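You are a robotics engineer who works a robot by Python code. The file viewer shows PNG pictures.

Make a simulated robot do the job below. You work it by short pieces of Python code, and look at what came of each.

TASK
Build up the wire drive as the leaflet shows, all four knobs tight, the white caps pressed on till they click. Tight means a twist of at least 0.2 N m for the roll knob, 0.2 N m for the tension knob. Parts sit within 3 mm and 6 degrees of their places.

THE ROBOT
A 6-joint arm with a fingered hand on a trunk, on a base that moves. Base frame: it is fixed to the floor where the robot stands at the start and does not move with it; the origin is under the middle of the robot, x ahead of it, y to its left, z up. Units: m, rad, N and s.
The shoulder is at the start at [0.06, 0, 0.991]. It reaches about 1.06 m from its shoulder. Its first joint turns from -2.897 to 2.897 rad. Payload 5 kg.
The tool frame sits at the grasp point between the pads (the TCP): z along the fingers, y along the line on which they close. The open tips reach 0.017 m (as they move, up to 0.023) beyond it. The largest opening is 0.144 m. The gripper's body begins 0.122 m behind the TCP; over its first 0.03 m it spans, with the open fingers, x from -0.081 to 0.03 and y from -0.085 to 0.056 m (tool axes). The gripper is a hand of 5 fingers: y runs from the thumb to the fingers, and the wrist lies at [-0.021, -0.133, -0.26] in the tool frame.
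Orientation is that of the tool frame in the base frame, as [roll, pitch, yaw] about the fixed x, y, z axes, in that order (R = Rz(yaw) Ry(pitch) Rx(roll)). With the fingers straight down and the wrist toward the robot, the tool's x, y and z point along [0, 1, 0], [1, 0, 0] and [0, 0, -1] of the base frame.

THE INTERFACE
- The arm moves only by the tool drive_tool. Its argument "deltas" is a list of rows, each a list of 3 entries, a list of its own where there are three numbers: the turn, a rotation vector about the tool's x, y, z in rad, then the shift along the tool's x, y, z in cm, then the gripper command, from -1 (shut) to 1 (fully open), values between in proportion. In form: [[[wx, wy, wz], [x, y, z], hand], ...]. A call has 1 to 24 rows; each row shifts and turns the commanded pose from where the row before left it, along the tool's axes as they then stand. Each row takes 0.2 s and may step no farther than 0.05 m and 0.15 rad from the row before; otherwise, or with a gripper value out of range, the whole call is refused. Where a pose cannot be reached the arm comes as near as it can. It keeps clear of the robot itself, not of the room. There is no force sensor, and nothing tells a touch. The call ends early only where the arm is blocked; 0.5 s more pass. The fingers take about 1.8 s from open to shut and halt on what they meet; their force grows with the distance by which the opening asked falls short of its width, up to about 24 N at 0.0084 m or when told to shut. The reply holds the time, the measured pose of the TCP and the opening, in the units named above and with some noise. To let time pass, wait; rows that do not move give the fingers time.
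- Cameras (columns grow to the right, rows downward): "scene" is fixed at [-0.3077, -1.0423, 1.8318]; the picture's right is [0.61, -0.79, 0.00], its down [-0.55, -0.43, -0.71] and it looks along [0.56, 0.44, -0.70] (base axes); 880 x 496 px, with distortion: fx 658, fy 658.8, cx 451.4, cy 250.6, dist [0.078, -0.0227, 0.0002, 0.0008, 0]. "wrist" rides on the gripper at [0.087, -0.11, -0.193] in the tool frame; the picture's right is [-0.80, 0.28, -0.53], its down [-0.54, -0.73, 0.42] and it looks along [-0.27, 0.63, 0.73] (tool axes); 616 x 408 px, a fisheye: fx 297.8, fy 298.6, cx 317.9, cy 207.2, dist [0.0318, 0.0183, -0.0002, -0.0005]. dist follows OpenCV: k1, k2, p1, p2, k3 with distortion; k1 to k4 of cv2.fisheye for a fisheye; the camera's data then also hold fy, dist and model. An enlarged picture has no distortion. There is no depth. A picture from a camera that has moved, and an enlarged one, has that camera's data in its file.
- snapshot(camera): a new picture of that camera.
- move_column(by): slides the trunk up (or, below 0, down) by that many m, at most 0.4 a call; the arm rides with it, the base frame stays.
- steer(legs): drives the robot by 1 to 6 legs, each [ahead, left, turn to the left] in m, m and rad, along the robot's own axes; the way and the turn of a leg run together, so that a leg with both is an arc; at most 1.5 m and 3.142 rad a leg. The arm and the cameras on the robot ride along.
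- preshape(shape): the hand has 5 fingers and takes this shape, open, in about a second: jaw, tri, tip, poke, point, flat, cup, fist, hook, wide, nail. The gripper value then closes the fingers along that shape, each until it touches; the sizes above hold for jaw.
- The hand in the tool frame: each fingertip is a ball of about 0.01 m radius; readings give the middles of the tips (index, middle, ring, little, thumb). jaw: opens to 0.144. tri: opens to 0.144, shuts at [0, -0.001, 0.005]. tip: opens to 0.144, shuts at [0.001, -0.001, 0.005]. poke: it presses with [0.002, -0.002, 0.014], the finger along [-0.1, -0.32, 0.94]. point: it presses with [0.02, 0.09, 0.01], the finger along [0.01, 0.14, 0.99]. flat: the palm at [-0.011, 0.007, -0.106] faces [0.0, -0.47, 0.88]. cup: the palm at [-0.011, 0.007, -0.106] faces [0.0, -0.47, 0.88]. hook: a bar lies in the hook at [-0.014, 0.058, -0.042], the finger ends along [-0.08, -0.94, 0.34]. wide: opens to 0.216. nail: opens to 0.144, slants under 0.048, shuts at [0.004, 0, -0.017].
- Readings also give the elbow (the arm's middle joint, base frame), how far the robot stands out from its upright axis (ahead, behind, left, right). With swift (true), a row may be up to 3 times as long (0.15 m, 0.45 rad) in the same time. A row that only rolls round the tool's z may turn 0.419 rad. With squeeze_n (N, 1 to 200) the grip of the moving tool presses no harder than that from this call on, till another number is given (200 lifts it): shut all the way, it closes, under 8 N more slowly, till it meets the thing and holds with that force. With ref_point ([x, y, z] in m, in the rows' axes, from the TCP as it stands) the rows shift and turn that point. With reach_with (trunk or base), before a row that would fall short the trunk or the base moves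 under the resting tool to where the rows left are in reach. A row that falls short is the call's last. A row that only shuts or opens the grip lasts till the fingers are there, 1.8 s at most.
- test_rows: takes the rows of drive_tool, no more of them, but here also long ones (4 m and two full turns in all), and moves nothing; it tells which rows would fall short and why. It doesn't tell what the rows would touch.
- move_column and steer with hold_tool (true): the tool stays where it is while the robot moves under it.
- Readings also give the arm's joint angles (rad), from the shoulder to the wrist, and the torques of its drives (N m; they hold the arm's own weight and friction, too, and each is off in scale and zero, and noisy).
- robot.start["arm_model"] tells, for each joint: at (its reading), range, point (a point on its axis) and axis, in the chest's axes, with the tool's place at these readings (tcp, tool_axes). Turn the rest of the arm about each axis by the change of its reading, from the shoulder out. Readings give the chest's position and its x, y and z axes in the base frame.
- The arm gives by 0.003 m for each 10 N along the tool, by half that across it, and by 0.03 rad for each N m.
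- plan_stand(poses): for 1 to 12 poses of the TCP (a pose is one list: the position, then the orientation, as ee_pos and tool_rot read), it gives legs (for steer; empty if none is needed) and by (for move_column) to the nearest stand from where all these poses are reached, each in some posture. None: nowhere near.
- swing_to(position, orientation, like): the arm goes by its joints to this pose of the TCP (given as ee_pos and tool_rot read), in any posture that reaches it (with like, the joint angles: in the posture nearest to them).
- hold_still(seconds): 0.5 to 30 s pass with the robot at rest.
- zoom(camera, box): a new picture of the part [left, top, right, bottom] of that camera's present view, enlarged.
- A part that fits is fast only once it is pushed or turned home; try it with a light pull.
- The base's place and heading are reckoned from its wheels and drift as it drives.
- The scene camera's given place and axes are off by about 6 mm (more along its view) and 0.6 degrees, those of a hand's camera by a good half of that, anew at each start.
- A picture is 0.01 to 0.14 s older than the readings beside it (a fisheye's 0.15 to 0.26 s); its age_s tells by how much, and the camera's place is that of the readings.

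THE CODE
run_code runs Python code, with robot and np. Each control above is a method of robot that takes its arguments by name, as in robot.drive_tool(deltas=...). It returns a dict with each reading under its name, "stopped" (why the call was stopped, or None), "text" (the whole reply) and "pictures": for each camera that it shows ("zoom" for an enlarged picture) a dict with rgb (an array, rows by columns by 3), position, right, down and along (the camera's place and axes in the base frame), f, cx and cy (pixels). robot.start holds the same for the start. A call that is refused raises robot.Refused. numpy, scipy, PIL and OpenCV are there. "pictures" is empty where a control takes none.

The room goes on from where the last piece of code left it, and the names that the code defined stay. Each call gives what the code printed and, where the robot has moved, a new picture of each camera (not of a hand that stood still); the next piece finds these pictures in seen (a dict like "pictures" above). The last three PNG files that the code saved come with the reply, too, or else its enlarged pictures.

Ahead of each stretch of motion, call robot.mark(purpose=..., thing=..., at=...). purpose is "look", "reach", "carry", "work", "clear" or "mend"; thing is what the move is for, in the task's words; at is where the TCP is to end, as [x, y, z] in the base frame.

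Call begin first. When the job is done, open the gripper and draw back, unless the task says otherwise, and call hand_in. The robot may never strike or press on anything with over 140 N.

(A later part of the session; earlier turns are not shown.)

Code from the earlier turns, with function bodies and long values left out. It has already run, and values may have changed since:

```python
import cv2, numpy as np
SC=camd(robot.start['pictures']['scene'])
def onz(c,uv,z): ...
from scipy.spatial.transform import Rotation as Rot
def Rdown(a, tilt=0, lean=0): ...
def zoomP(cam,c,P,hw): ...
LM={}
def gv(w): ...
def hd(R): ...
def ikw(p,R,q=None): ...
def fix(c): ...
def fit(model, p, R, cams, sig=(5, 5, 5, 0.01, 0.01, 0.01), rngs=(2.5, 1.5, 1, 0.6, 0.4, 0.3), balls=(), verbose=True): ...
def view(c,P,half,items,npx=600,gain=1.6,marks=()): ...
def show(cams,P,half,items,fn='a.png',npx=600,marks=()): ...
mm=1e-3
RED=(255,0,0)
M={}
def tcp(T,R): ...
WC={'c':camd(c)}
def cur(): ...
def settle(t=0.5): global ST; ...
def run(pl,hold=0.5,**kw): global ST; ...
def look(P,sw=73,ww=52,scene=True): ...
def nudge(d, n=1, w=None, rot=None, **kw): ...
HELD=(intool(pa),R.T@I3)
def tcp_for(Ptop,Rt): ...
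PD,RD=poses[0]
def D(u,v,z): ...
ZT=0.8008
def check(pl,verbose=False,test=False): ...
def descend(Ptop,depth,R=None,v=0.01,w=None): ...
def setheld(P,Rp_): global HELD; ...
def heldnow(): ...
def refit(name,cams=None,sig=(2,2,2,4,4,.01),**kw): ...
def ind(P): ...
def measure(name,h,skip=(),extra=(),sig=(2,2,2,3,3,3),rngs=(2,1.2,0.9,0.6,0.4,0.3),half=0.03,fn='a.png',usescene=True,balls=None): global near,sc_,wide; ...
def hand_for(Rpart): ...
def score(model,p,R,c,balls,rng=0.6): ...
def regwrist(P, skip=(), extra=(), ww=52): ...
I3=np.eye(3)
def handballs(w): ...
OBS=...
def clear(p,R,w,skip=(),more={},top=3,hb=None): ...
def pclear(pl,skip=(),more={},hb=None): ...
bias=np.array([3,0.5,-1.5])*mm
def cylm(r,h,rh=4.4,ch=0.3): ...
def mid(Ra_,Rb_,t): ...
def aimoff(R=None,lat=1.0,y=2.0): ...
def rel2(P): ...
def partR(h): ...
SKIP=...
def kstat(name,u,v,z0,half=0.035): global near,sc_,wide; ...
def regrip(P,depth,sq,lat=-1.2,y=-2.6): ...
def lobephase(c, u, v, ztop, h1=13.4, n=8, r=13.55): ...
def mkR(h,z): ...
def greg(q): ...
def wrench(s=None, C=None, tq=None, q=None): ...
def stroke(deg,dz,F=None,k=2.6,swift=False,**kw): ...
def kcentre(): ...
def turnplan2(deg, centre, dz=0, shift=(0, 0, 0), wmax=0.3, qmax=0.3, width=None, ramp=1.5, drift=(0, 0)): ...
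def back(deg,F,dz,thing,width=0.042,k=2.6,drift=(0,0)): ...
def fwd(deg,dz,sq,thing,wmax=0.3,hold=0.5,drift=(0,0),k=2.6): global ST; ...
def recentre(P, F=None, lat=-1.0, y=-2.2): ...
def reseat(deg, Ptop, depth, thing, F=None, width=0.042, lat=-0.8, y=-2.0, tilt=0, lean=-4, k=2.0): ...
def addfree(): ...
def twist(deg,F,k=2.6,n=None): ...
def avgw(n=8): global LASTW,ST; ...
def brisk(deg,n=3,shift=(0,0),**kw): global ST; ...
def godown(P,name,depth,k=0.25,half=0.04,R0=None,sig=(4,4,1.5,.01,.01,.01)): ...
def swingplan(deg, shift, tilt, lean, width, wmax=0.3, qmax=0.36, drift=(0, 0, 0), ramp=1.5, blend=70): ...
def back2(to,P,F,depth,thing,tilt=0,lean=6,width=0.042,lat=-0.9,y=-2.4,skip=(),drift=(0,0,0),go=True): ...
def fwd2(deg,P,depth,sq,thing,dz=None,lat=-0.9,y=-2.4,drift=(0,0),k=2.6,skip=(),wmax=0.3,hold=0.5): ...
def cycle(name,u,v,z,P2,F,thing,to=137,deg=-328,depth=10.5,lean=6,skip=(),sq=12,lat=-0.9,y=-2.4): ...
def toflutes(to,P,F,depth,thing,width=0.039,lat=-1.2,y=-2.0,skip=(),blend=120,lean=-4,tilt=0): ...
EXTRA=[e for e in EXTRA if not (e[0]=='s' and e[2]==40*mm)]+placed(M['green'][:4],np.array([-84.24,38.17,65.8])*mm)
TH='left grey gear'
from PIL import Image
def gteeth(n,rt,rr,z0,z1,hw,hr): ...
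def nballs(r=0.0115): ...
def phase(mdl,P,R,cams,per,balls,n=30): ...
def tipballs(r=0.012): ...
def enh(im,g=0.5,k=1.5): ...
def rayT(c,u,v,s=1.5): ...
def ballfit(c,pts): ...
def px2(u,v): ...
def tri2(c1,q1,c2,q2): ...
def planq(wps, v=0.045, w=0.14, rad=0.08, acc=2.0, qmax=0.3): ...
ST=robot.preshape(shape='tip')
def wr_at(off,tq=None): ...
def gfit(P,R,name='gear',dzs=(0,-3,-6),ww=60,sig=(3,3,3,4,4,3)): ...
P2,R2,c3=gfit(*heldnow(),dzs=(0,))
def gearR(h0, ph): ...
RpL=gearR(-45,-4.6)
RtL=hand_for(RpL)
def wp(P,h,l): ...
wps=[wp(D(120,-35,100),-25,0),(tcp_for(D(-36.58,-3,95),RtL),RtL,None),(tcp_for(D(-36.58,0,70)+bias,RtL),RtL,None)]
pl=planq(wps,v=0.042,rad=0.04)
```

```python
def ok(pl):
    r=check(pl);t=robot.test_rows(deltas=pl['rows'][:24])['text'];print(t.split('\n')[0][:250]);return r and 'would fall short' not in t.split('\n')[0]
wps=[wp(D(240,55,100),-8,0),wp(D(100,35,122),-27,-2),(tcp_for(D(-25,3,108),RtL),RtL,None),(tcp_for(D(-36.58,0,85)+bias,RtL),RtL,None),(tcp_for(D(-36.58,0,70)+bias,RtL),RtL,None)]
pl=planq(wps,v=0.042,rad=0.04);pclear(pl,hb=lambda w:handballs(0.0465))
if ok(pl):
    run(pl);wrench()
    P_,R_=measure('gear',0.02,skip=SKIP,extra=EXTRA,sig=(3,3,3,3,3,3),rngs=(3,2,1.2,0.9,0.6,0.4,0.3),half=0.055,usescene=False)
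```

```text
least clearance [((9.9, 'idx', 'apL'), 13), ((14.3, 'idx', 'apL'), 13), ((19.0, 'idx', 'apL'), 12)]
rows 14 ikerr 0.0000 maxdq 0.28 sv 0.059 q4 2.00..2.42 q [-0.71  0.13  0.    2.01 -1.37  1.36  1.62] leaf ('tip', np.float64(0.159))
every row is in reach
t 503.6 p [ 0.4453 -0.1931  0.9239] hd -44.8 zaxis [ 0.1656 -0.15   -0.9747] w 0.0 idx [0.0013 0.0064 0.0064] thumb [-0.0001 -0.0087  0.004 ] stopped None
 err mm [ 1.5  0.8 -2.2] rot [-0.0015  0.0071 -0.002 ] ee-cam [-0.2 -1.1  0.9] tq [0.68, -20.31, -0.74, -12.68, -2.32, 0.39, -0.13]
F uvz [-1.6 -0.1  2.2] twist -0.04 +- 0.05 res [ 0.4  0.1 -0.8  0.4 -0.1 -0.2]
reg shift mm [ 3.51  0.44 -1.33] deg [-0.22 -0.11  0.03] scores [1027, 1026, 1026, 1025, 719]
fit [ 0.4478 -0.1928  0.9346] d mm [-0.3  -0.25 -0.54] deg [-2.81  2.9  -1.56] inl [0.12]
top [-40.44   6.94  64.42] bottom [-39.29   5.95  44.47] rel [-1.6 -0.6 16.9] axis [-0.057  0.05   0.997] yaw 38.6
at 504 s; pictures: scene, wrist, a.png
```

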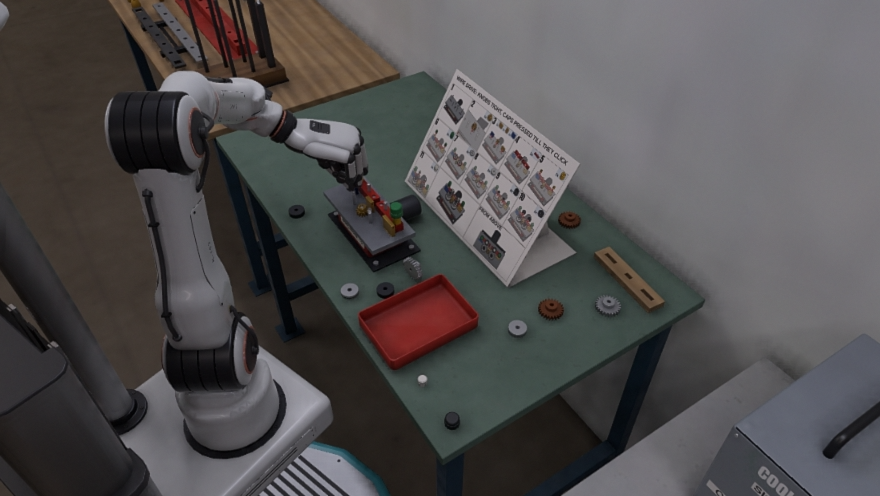

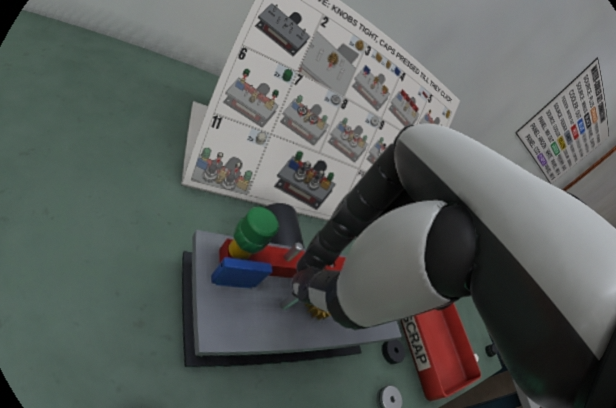

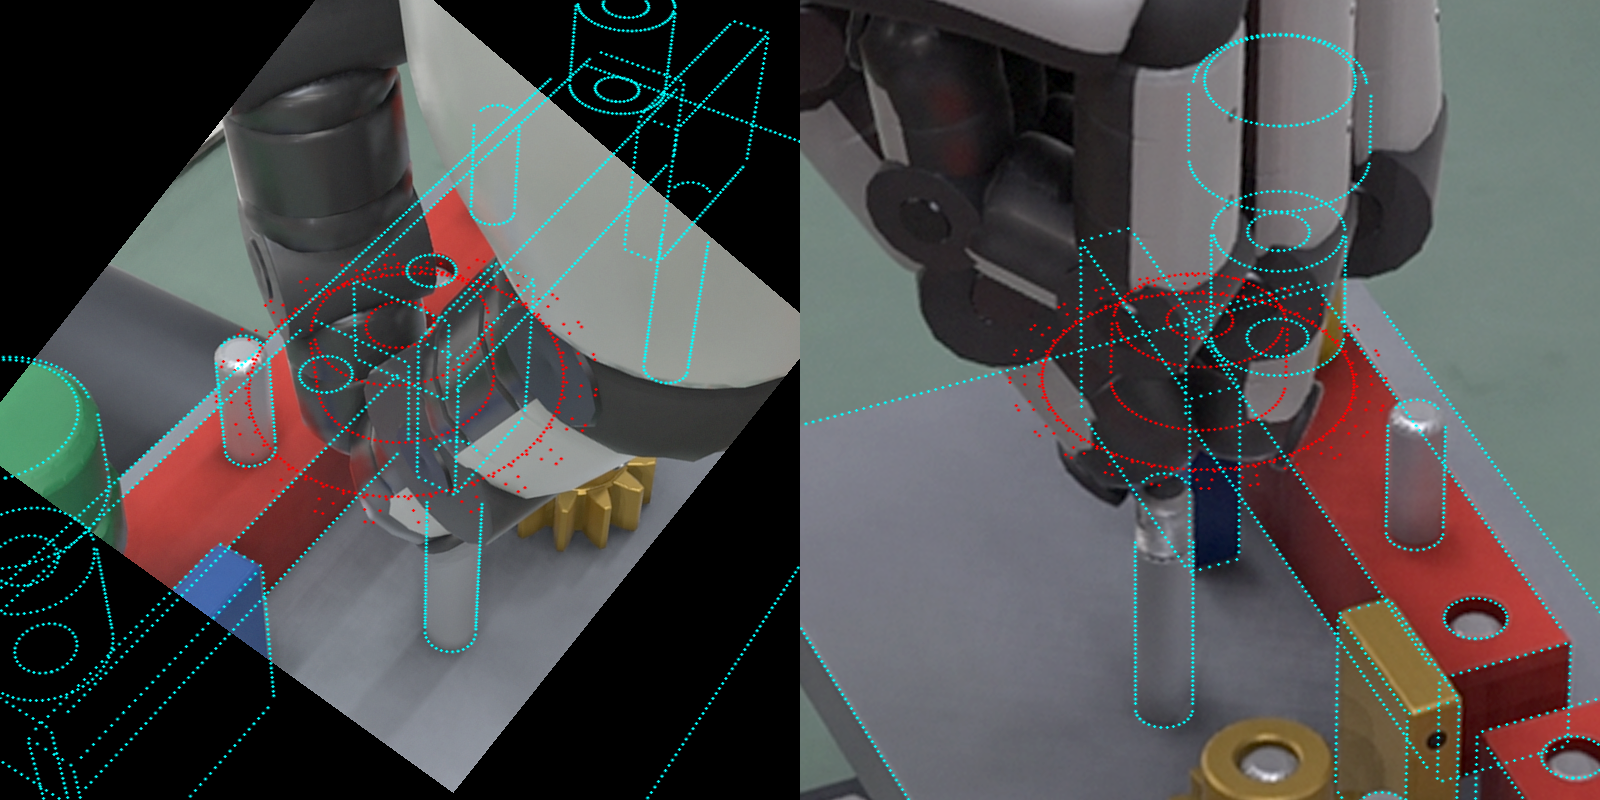

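```python
zs=fix(robot.zoom(camera='scene',box=[335,215,481,297])['pictures']['zoom']);Image.fromarray(enh(zs['rgb'],0.7,1.2)).resize((1760,992),Image.LANCZOS).save('z.png')
s=robot.snapshot(camera='scene')['pictures']['scene'];Image.fromarray(s['rgb']).resize((1320,744),Image.LANCZOS).save('s.png')
```

```text
at 504 s; pictures: z.png, s.png
```

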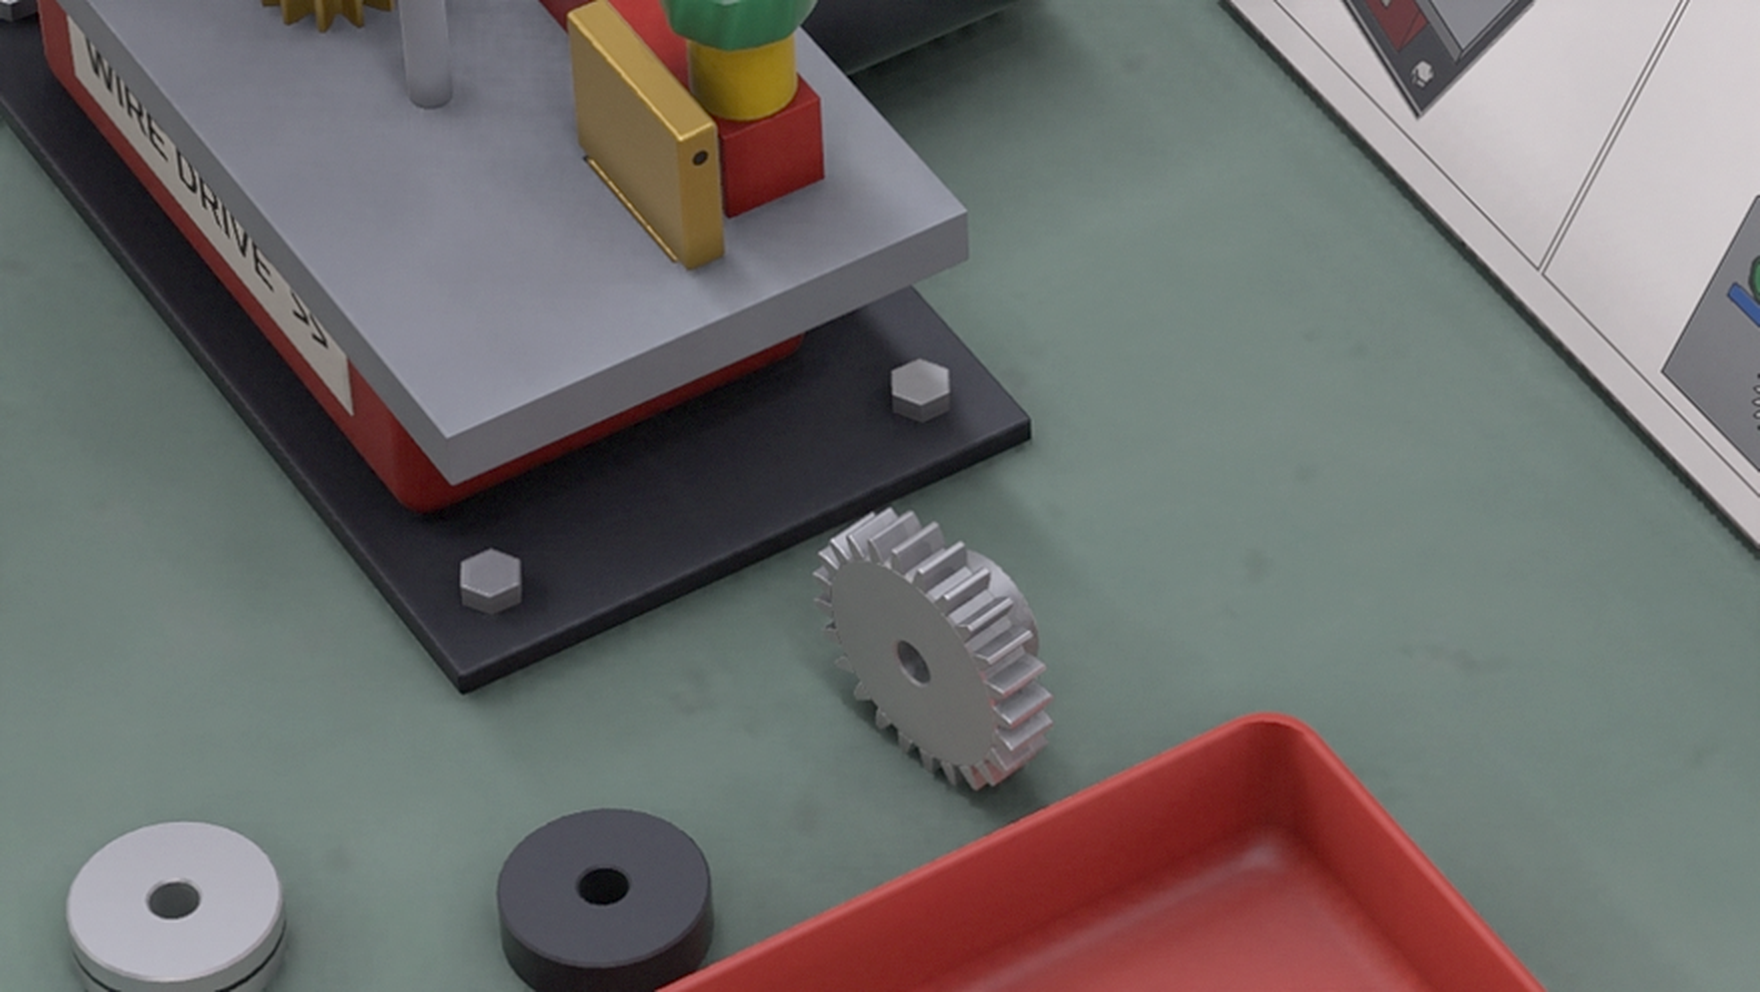

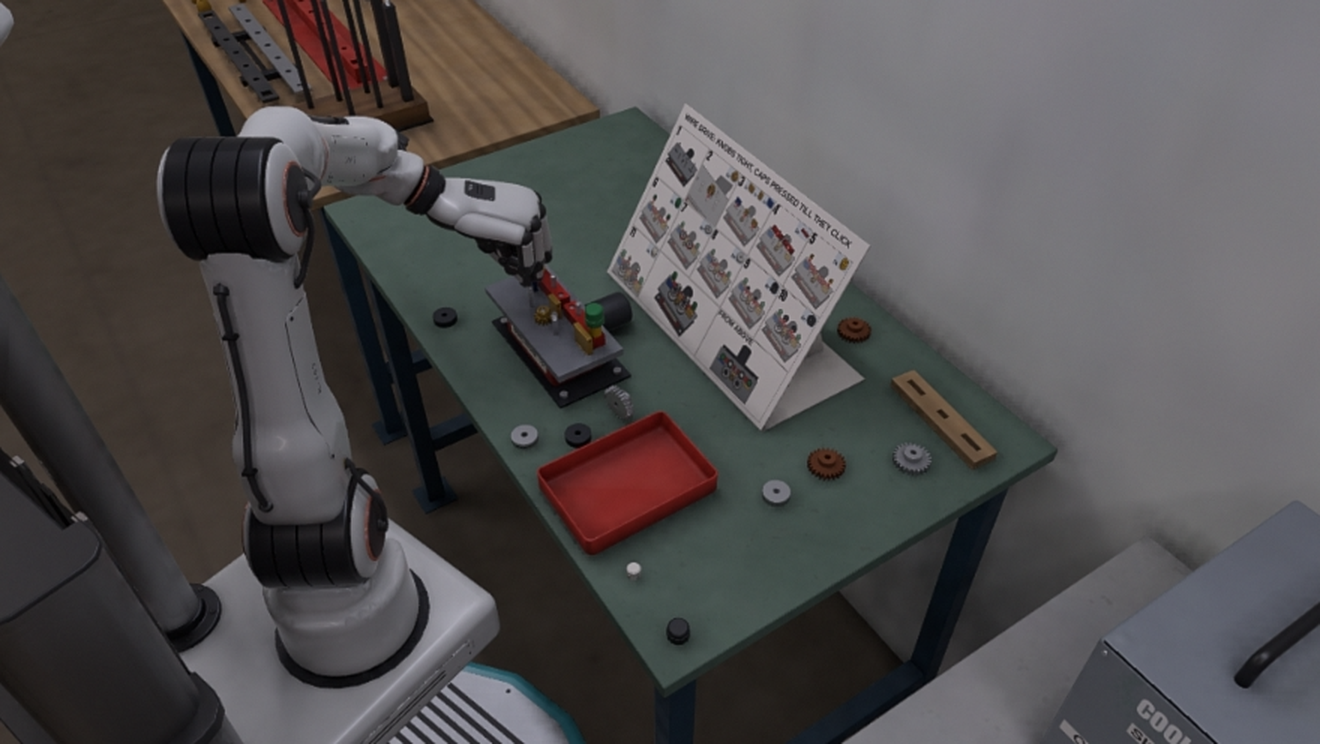

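```python
def flatm():
    L=[('c',4.5*mm,0,'all'),('c',21.4*mm,0,'all')]+gteeth(24,26,21.6,0,0,0.5,1.5)
    for k in range(24):
        a=2*np.pi*k/24;e=np.array([np.cos(a),np.sin(a),0]);L.append(('l',e*26*mm,e*26*mm+[0,0,-10*mm],[e]))
    return L
M['gearF']=flatm()
C0=onz(zs,np.array([px2(912,661)]),ZT+0.0258);print(C0,ind(C0))
def Redge(a):
    n=RD@np.array([np.cos(np.radians(a)),np.sin(np.radians(a)),0]);return np.c_[np.cross([0,0,1.],n),[0,0,1.],n]
zz=fix(zoomP('scene',fix(SC),C0,73));res=[]
for a in range(-120,-59,6):
    Pq,Rq=fit(M['gearF'][:2],C0,Redge(a),[zz],sig=(2,2,.3,.5,.5,4),rngs=(2,1.2,0.8,0.5),verbose=False);res.append((score(M['gearF'][:2],Pq,Rq,zz,[]),a,Pq,Rq))
_,a,Pe,Re=max(res,key=lambda r:r[0]);print([round(r[0]) for r in res],a)
Re=phase(M['gearF'][2:],Pe,Re,[zz],15,[],15)
Pe,Re=fit(M['gearF'],Pe,Re,[zz],sig=(2,2,.3,3,3,3),rngs=(0.8,0.6,0.4));n=RD.T@Re[:,2];print(ind(Pe),n,np.degrees(np.arctan2(n[1],n[0])))
for nm in ('press1','roll1'):
    Pq,_=fit(cylm(18.5,12),LM[nm],I3,[zz if nm=='press1' else fix(zoomP('scene',fix(SC),LM[nm],73))],sig=(3,3,.1,.01,.01,.01),rngs=(3,2,1,0.6));print(nm,ind(Pq))
print('tray rim',[ind(onz(zs,np.array([px2(*q)]),ZT+0.0305)).round(1) for q in ((1000,828),(1240,718),(700,970))])
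Image.fromarray(view(zz,Pe,0.045,[(M['gearF'],Pe,Re,RED)],800)).save('a.png')
```

```text
[ 0.3942 -0.3949  0.8266] [168.611   19.5641 -43.102 ]
[59, 54, 67, 56, 51, 96, 91, 95, 93, 86, 56] -90
phase 9.0 [ 76  75  76  82  85  85  95  99 106 117  98  82  75  75  79]
fit [ 0.3936 -0.3954  0.8266] d mm [-0.11  0.06 -0.01] deg [ 0.49 -0.1   0.59] inl [0.44]
[169.1691  19.1694 -43.1248] [ 0.1808 -0.9835  0.0027] -79.58359310107737
fit [ 0.33   -0.3792  0.8125] d mm [ 0.22  0.24 -0.  ] deg [ 0. -0. -0.] inl [0.52]
press1 [173.7629 -46.3281 -57.3722]
fit [ 0.2813 -0.3236  0.8124] d mm [-0.32 -0.42  0.01] deg [ 0. -0.  0.] inl [0.45]
roll1 [ 136.2876 -109.9435  -57.6531]
tray rim [array([214.5,   9.5, -38.3]), array([215.3,  57.8, -38.2]), array([214.3, -49.5, -38.5])]
at 504 s; pictures: a.png
```

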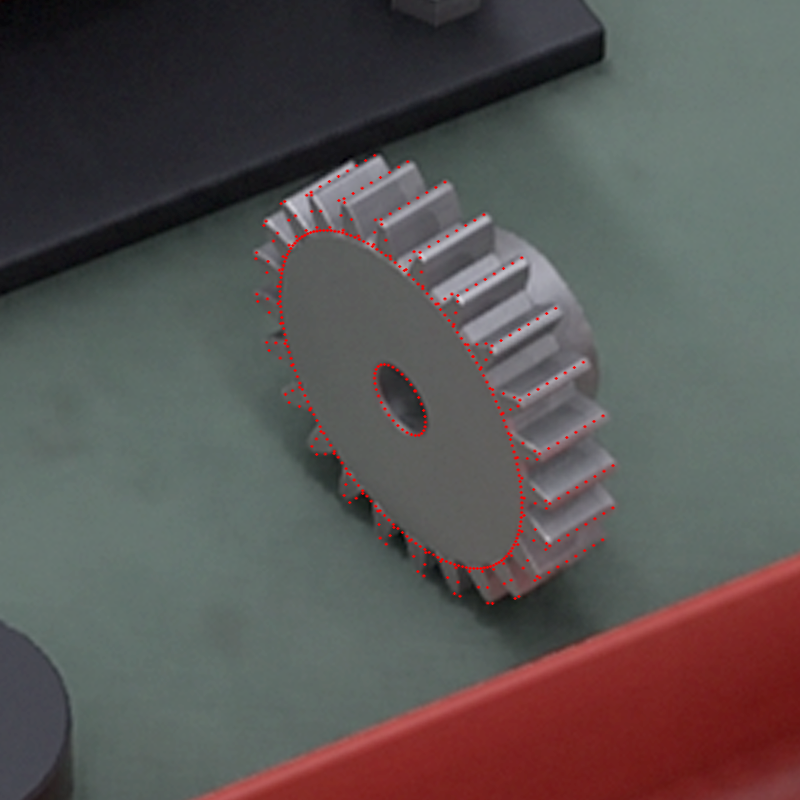

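```python
Gm=Pe-Re[:,2]*0.010;hG=np.degrees(np.arctan2(-Re[1,2],-Re[0,2]));print(Gm,hG)
p,R=cur()
for ln in (-1.5,3,6):
    Rq=Rdown(hG,0,ln);tg=tcp(Gm+bias*0.7+aimoff(Rq)+[0,0,0.045],Rq)
    wps=[(p+[0,0,0.035],R,0.01),(tcp(D(70,10,115),Rdown(-28,0,-2)),Rdown(-28,0,-2),0.03),(tcp(D(172,32,70),Rq),Rq,0.036),(tg,Rq,0.036),(tg-[0,0,0.048],Rq,0.036)]
    pl=planq(wps,v=0.04,rad=0.03);ok(pl);pclear(pl,skip=('rL',))
for ln in (-2,-21):
    Rq=Rdown(35,0,ln);print(ikw(tcp(D(480,50,-46),Rq),Rq)[:2])
```

```text
[ 0.4035 -0.3967  0.8265] -7.835940835227286
rows 12 ikerr 0.0000 maxdq 0.31 sv 0.015 q4 1.99..2.47 q [ 0.09 -0.12  0.    2.47 -0.31  0.14  0.28] leaf ('idx', np.float64(0.11))
every row is in reach
least clearance [((7.6, 'inail', 'apL'), 0), ((10.5, 'tnail', 'table'), 11), ((11.8, 'inail', 'apL'), 0)]
rows 13 ikerr 0.0000 maxdq 0.27 sv 0.029 q4 1.98..2.41 q [ 0.09 -0.08  0.    2.41 -0.18  0.26  0.09] leaf ('idx', np.float64(0.105))
every row is in reach
least clearance [((7.3, 'inail', 'apL'), 0), ((9.3, 'inail', 'table'), 12), ((11.0, 'inail', 'apL'), 0)]
rows 13 ikerr 0.0000 maxdq 0.28 sv 0.039 q4 1.98..2.36 q [ 0.09 -0.06  0.    2.36 -0.17  0.34  0.03] leaf ('idx', np.float64(0.101))
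every row is in reach
least clearance [((7.3, 'inail', 'apL'), 0), ((7.7, 'inail', 'table'), 12), ((11.1, 'inail', 'apL'), 0)]
(array([ 1.0105,  0.3564,  0.    ,  1.8892,  0.4308,  1.2862, -2.4255]), np.float64(2.2532293415422604e-08))
(array([ 1.1605,  0.4794,  0.    ,  1.8821, -1.6435, -1.5607,  1.2557]), np.float64(1.0921013861984247e-08))
at 504 s; pictures: scene, wrist
```

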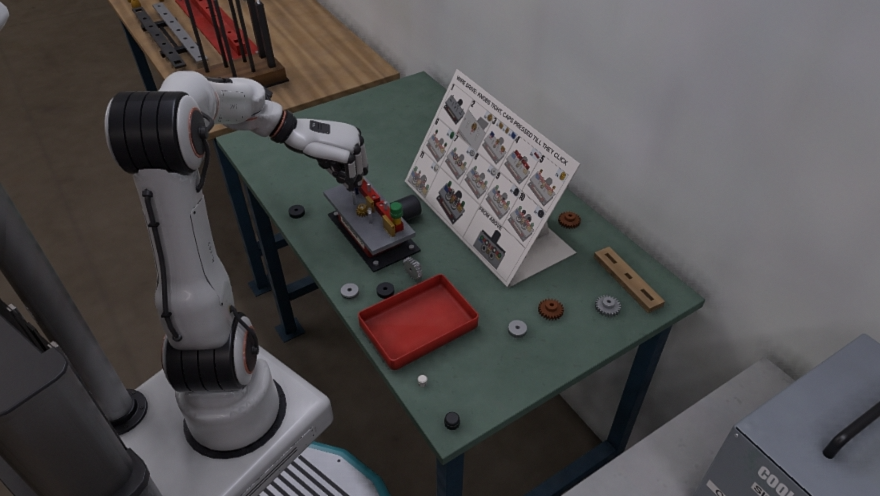

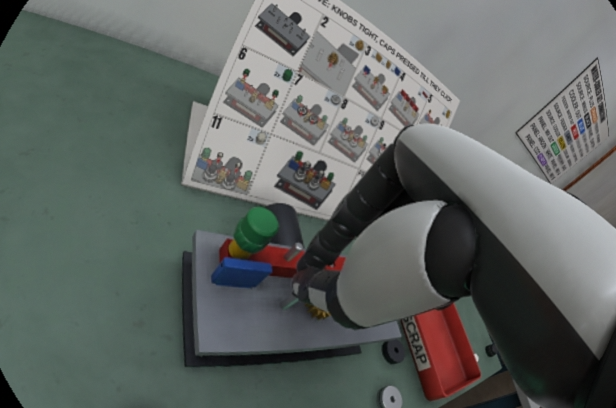

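```python
Rq=Rdown(hG,0,2);tg=tcp(Gm+bias*0.7+aimoff(Rq)+[0,0,0.045],Rq)
robot.mark(purpose='mend',thing=TH,at=list(map(float,tcp(Gm,Rq))))
wps=[(p+[0,0,0.035],R,0.01),(tcp(D(70,10,115),Rdown(-28,0,-2)),Rdown(-28,0,-2),0.03),(tcp(D(172,32,70),Rq),Rq,0.038),(tg,Rq,0.038)]
pl=planq(wps,v=0.04,rad=0.03)
if ok(pl):
    run(pl,squeeze_n=200)
    cams=look(Pe,ww=56)
    Pe1,Re1=fit(M['gearF'],Pe,Re,cams[:1],sig=(4,4,4,1,1,2),rngs=(4,3,2,1.2,0.8,0.6,0.4),balls=tipballs());Gm1=Pe1-Re1[:,2]*0.01;print(rel2(Gm1),ind(Pe1))
    show(cams,Gm1,0.05,[(M['gearF'],Pe1,Re1,RED)],npx=800)
```

```text
rows 11 ikerr 0.0000 maxdq 0.30 sv 0.042 q4 1.99..2.37 q [ 0.09 -0.18  0.    2.37 -0.18  0.4   0.02] leaf ('tip', np.float64(0.129))
every row is in reach
t 507.3 p [ 0.4065 -0.3967  0.8767] hd -7.7 zaxis [-0.0311  0.0053 -0.9995] w 0.0389 idx [0.     0.0286 0.0051] thumb [ 0.0001 -0.0313  0.004 ] stopped None
 err mm [-2.3 -0.2  1.5] rot [ 0.0007 -0.0034  0.003 ] ee-cam [-1.4 -1.3 -0. ] tq [-0.01, -14.43, -0.4, -15.53, -0.31, -1.89, 0.02]
fit [ 0.3922 -0.3963  0.8258] d mm [-1.43 -0.96 -0.81] deg [ 0.22  0.52 -0.17] inl [0.37]
[ -2.25  -3.05 -46.34] [170.5342  18.1147 -43.9385]
at 507 s; pictures: scene, wrist, a.png
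```

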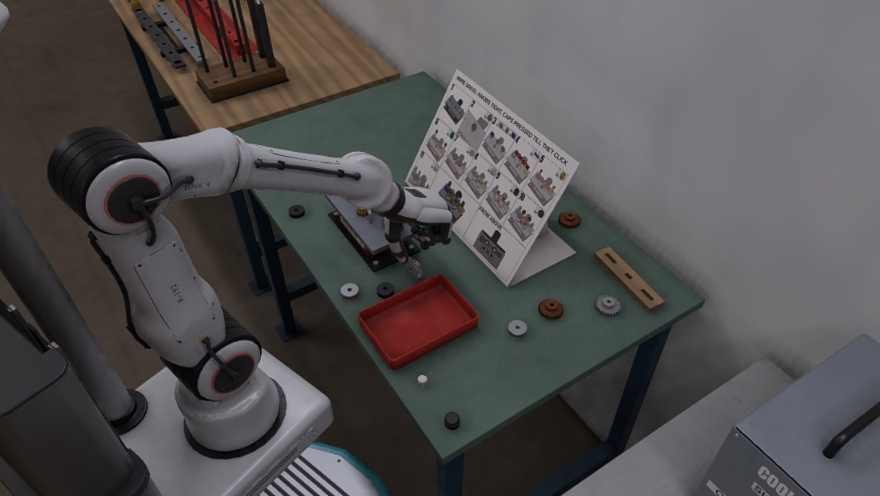

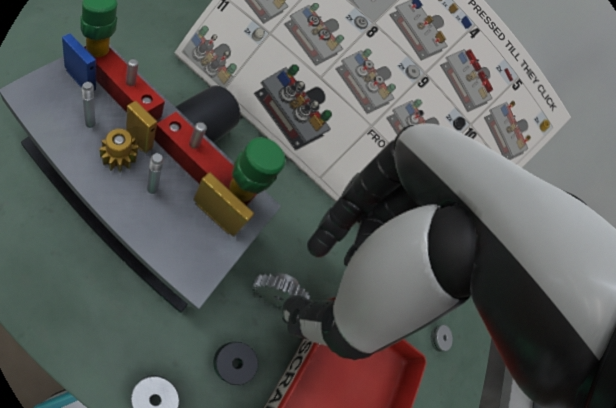

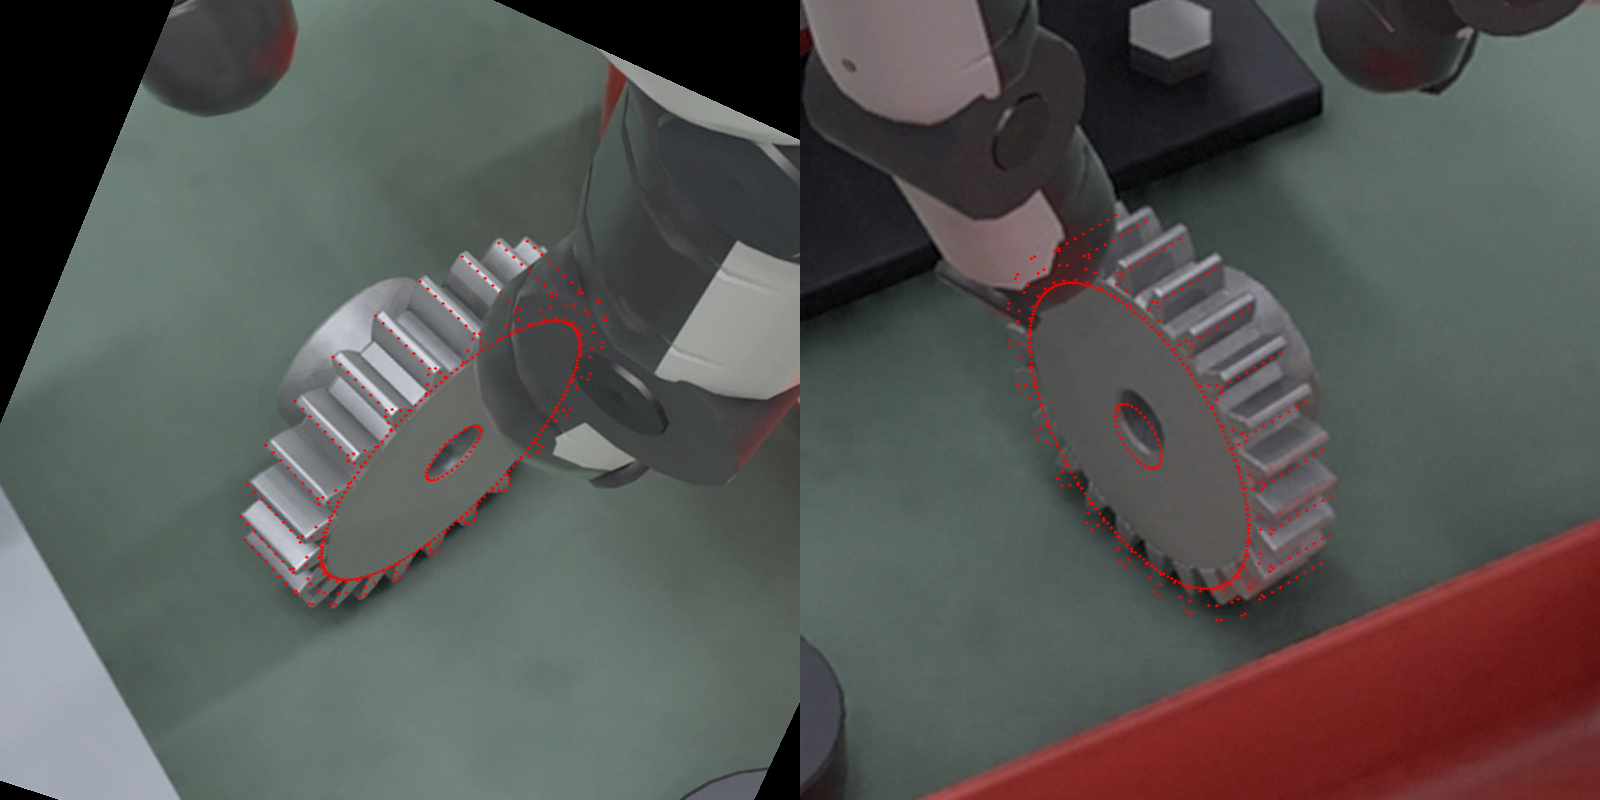

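```python
descend(Gm1+aimoff(None,1.0,2.0),0.002,v=0.012)
cams=look(Pe1,ww=56)
Pe2,Re2=fit(M['gearF'],Pe1,Re1,cams[:1],sig=(3,3,3,1,1,2),rngs=(3,2,1.2,0.8,0.6,0.4),balls=tipballs());Gm2=Pe2-Re2[:,2]*0.01;print(rel2(Gm2),ind(Pe2));wrench()
p,R=cur();ft=np.array(ST['fingertips'])
show(cams,Gm2,0.05,[(M['gearF'],Pe2,Re2,RED)],npx=800,marks=[p+R@ft[0],p+R@ft[4]])
```

```text
t 509.3 p [ 0.4038 -0.3977  0.8283] hd -7.7 zaxis [-0.0289  0.0049 -0.9996] w 0.0389 idx [0.     0.0286 0.0051] thumb [ 0.0001 -0.0313  0.004 ] stopped None
 err mm [-1.5  0.1 -0.1] rot [-0.0004 -0.0022 -0.0011] ee-cam [-0.9  0.2 -1.6] tq [-0.13, -15.58, -0.62, -13.86, -0.3, -1.87, -0.01]
fit [ 0.3919 -0.3964  0.8283] d mm [-0.32 -0.1   2.52] deg [-0.06 -0.86  0.73] inl [0.63]
[-0.93 -0.85  4.79] [170.7284  17.8354 -41.419 ]
F uvz [0.1 0.  0.3] twist -0.02 +- 0.05 res [-0.1 -0.4  0.3 -0.3 -0.2  0.2]
at 509 s; pictures: scene, wrist, a.png
```

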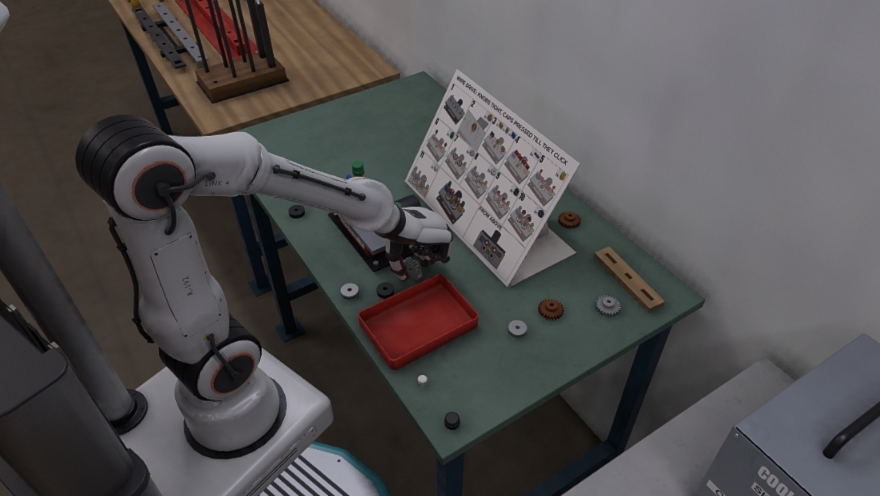

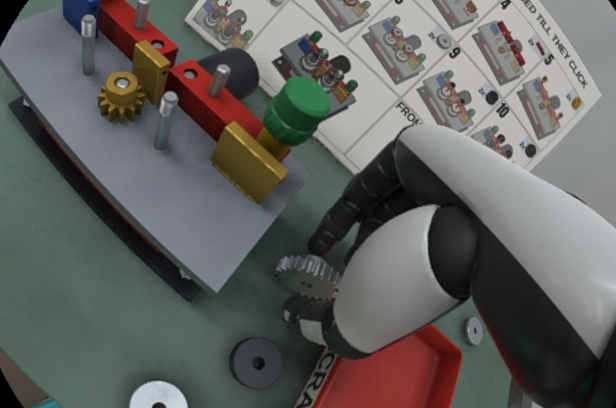

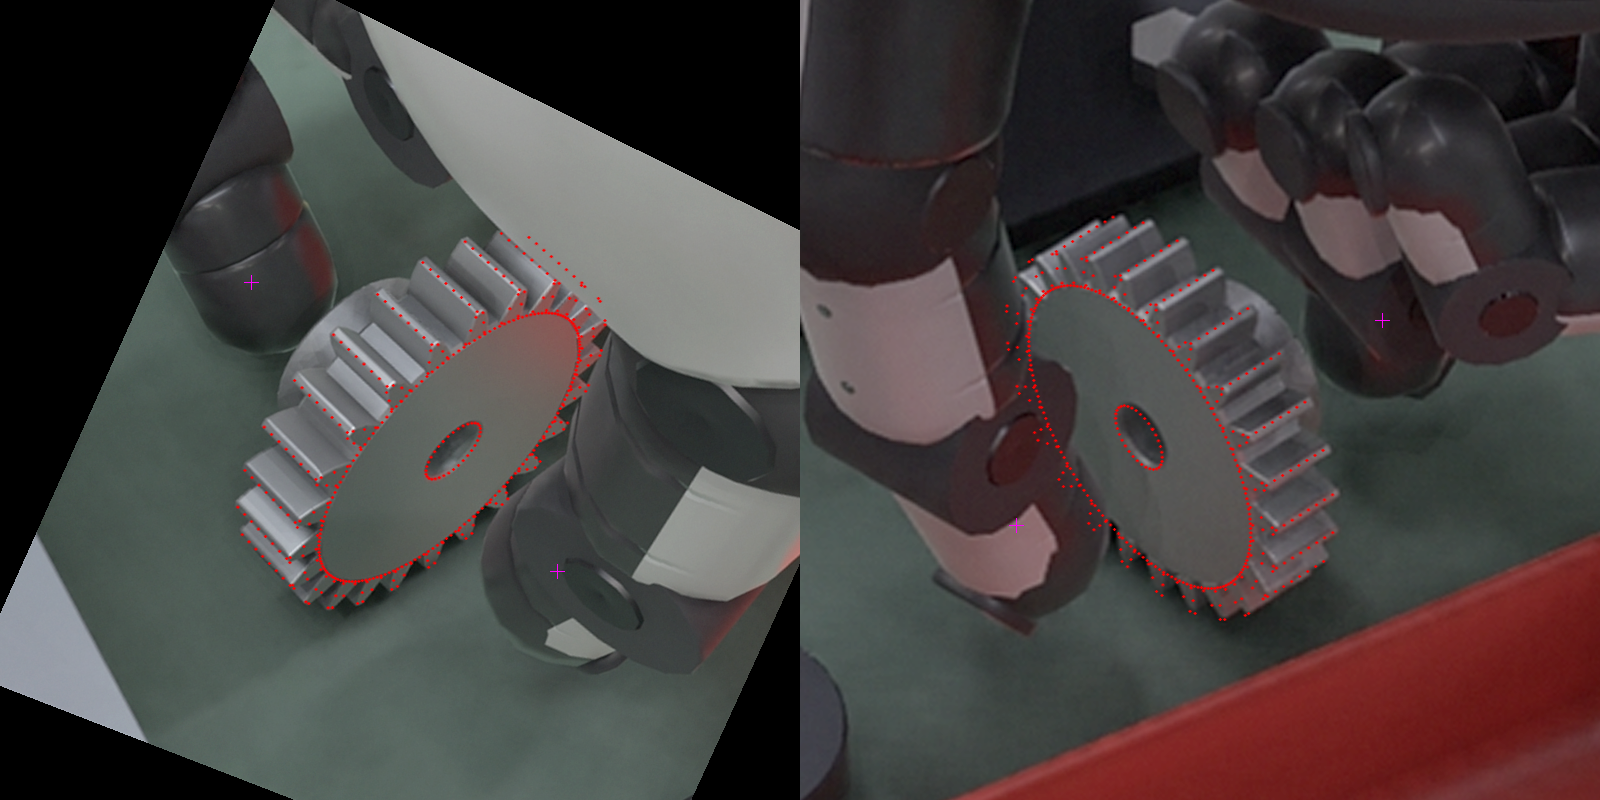

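```python
raw=dict(WC['c']);near,wide=regwrist(Gm2,SKIP,EXTRA,ww=56);p,R=cur();cs=cams[1]
Pe3,Re3=fit(M['gearF'],Pe2,Re2,[near,cs],sig=(4,4,4,1,1,2),rngs=(4,3,2,1.2,0.8,0.6,0.4),balls=tipballs());print(ind(Pe3),rel2(Pe3-Re3[:,2]*0.01))
Pe4,Re4=fit(M['gearF'],Pe3,Re3,[near],sig=(4,4,4,1,1,2),rngs=(0.8,0.6,0.4),balls=tipballs());print('wrist only',ind(Pe4))
ims=[]
for f in (ft[0],ft[4]):
    ims.append(np.hstack([view(c,p+R@f,0.02,[],500,gain=3,marks=[p+R@f]) for c in (near,cs)]))
Image.fromarray(np.hstack(ims)).save('b.png')
```

```text
reg shift mm [ 3.13  1.57 -4.19] deg [0.05 0.07 0.08] scores [1262, 1256, 1255, 1255, 1254]
fit [ 0.3932 -0.3959  0.8273] d mm [ 1.37  0.49 -0.96] deg [-0.52  1.5   0.27] inl [0.29, 0.4]
[169.8317  18.9885 -42.3804] [-2.19 -2.44  7.77]
fit [ 0.3927 -0.3951  0.8288] d mm [-0.5   0.85  1.5 ] deg [ 0.02  0.16 -0.45] inl [0.29]
wrist only [169.1771  18.2457 -40.8859]
at 509 s; pictures: b.png
```

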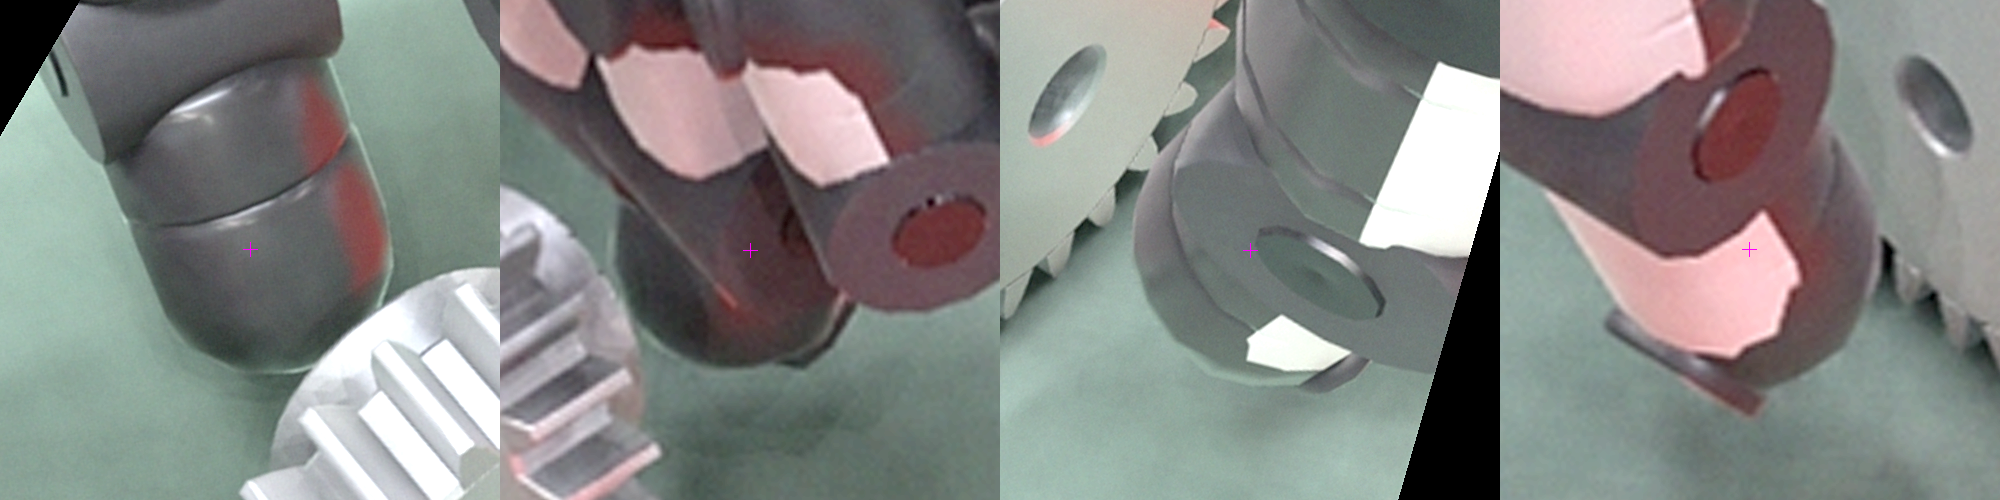

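```python
WC['c']=raw;p,R=cur();d=np.array([0,0,0.0038]);setheld(Pe2-d,Re2)
run(dict(rows=[[[0,0,0],(100*R.T@d).tolist(),gv(0.028)],[[0,0,0],[0,0,0],-1]],P=[p+d],R=[R],w=0),hold=0,squeeze_n=12)
robot.mark(purpose='mend',thing=TH,at=list(map(float,D(480,45,-45))))
nudge([0,0,0.018],2);wrench()
P_,R_,cams=refit('gearF',sig=(3,3,3,4,4,4),rngs=(3,2,1.2,0.8,0.6,0.4));setheld(P_,R_);print(rel2(P_-R_[:,2]*0.01))
show(cams+[fix(zoomP('scene',fix(SC),P_,73))],P_,0.05,[(M['gearF'],P_,R_,RED)],npx=800)
```

```text
t 511.2 p [ 0.4032 -0.3966  0.8295] hd -7.7 zaxis [-0.0306  0.006  -0.9995] w 0.0154 idx [0.0008 0.0161 0.0051] thumb [-0.0007 -0.0178  0.0027] stopped None
 err mm [-0.6  1.1 -2.6] rot [0.0012 0.0017 0.0011] ee-cam [-0.1 -0.5  1.6] tq [-0.17, -15.56, -0.6, -14.64, -0.29, -1.78, -0.04]
t 512.7 p [ 0.4036 -0.3972  0.8482] hd -7.7 zaxis [-0.0363  0.0103 -0.9993] w 0.0146 idx [0.0011 0.0154 0.0058] thumb [ 0.0003 -0.018   0.0039] stopped None
 err mm [ 0.5 -0.6  0.7] rot [ 0.0042  0.0057 -0.0003] ee-cam [ 0.5 -0.9 -0.7] tq [-0.09, -15.39, -0.53, -15.33, -0.21, -1.98, -0.02]
F uvz [ 0.   0.2 -1.4] twist -0.03 +- 0.05 res [ 0.2  0.3 -0.3  0.5  0.1 -0.3]
fit [ 0.3913 -0.3959  0.8458] d mm [-0.41 -0.04  1.29] deg [2.4  4.39 1.27] inl [0.41]
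rel [-11.2859   0.3977   2.3522] axis [-0.9909  0.1019  0.0877]
[-0.8  -1.28  1.47]
at 513 s; pictures: scene, wrist, a.png
```

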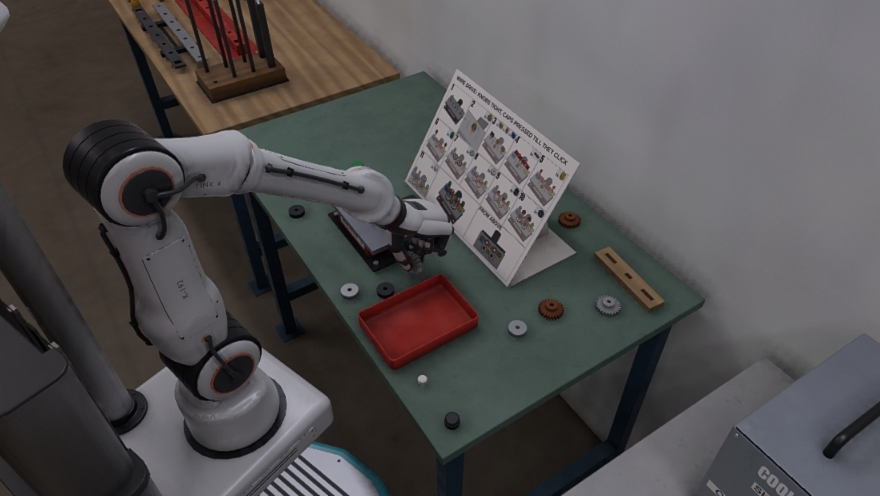

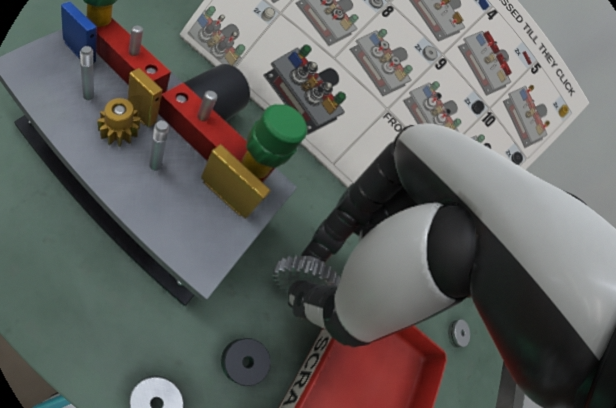

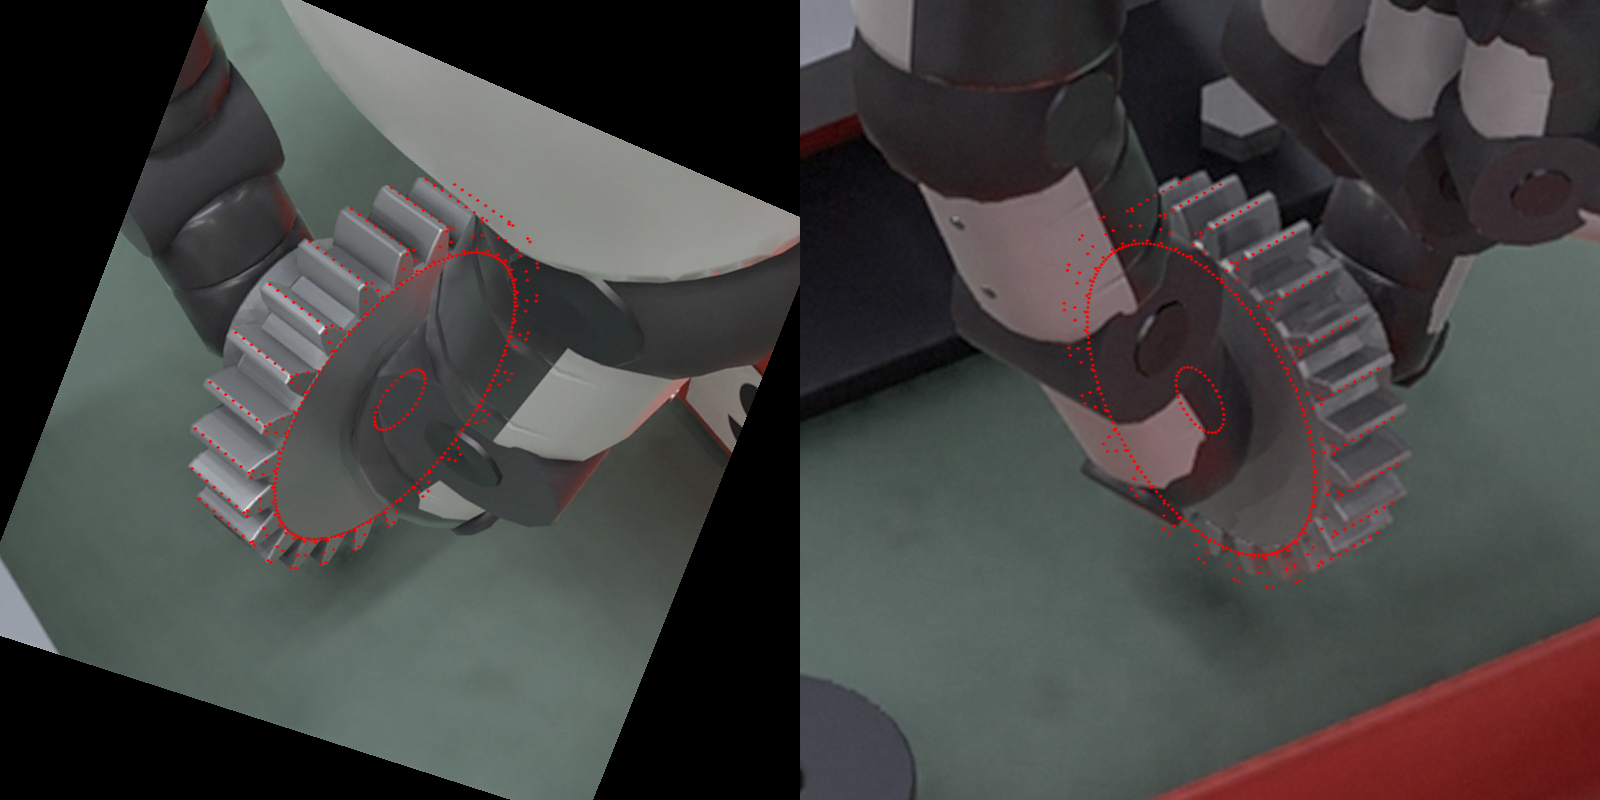

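```python
P_,R_=heldnow();hE=35.0;e=np.array([np.cos(np.radians(hE)),np.sin(np.radians(hE)),0]);up=np.array([0,0,1.]);al=np.radians(20)
A=D(478,52,0);A[2]=ZT
nt=-e*np.cos(al)-up*np.sin(al);Pf=A+0.026*(-e*np.sin(al)+up*np.cos(al))
nh=HELD[1][:,2]  # flat normal in the tool frame
best=min(((np.linalg.norm(Rdown(h,0,l)@nh-nt),h,l) for h in np.arange(25,45,0.5) for l in np.arange(-30,-10,0.5)));print(best)
Rs=Rdown(best[1],0,best[2]);tg=tcp_for(Pf+[0,0,0.0005],Rs);p,R=cur()
def wT(P,h,l): R_=Rdown(h,0,l);return (tcp(P,R_),R_,None)
wps=[wT(D(190,45,12),-5,2),wT(D(380,60,16),15,-4),(tg+[0,0,0.03],Rs,None),(tg,Rs,None)]
pl=planq(wps,v=0.036,rad=0.035);pclear(pl)
if ok(pl):
    run(pl);wrench()
    P_,R_,cams=refit('gearF',sig=(3,3,3,4,4,4),rngs=(3,2,1.2,0.8,0.6,0.4));print(ind(P_),P_[2]-ZT)
    show(cams+[fix(zoomP('scene',fix(SC),P_,73))],P_,0.06,[(M['gearF'],P_,R_,RED)],npx=800)
```

```text
(np.float64(0.0022506005071103673), np.float64(33.0), np.float64(-23.0))
least clearance [((10.4, 'tnail', 'table'), 13), ((14.7, 'tnail', 'table'), 13), ((19.0, 'tnail', 'table'), 12)]
rows 14 ikerr 0.0000 maxdq 0.29 sv 0.035 q4 1.91..2.40 q [ 1.17  0.47  0.    1.91  0.63  1.56 -2.82] leaf ('tip', np.float64(0.117))
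every row is in reach
t 516.9 p [ 0.3277 -0.6975  0.8347] hd 33.2 zaxis [ 0.3306  0.2127 -0.9195] w 0.0146 idx [0.0011 0.0154 0.0058] thumb [ 0.0003 -0.018   0.0039] stopped None
 err mm [-1.5  0.7  1.5] rot [-0.0008 -0.0036  0.0018] ee-cam [-1.3 -1.4  0.4] tq [0.03, -26.56, -0.89, -11.43, 2.1, 3.01, 0.02]
F uvz [-0.3  0.2 -1.7] twist -0.06 +- 0.07 res [-0.2  0.6 -0.7 -0.2  0.1  0.2]
fit [ 0.3196 -0.7035  0.8271] d mm [ 0.26 -0.04 -0.11] deg [-0.7   0.07  0.92] inl [0.4]
rel [-8.4913 -7.0693 -2.7795] axis [-0.7597 -0.5554 -0.3381]
[484.9864  45.436  -41.8104] 0.02633424300022691
at 517 s; pictures: scene, wrist, a.png
```

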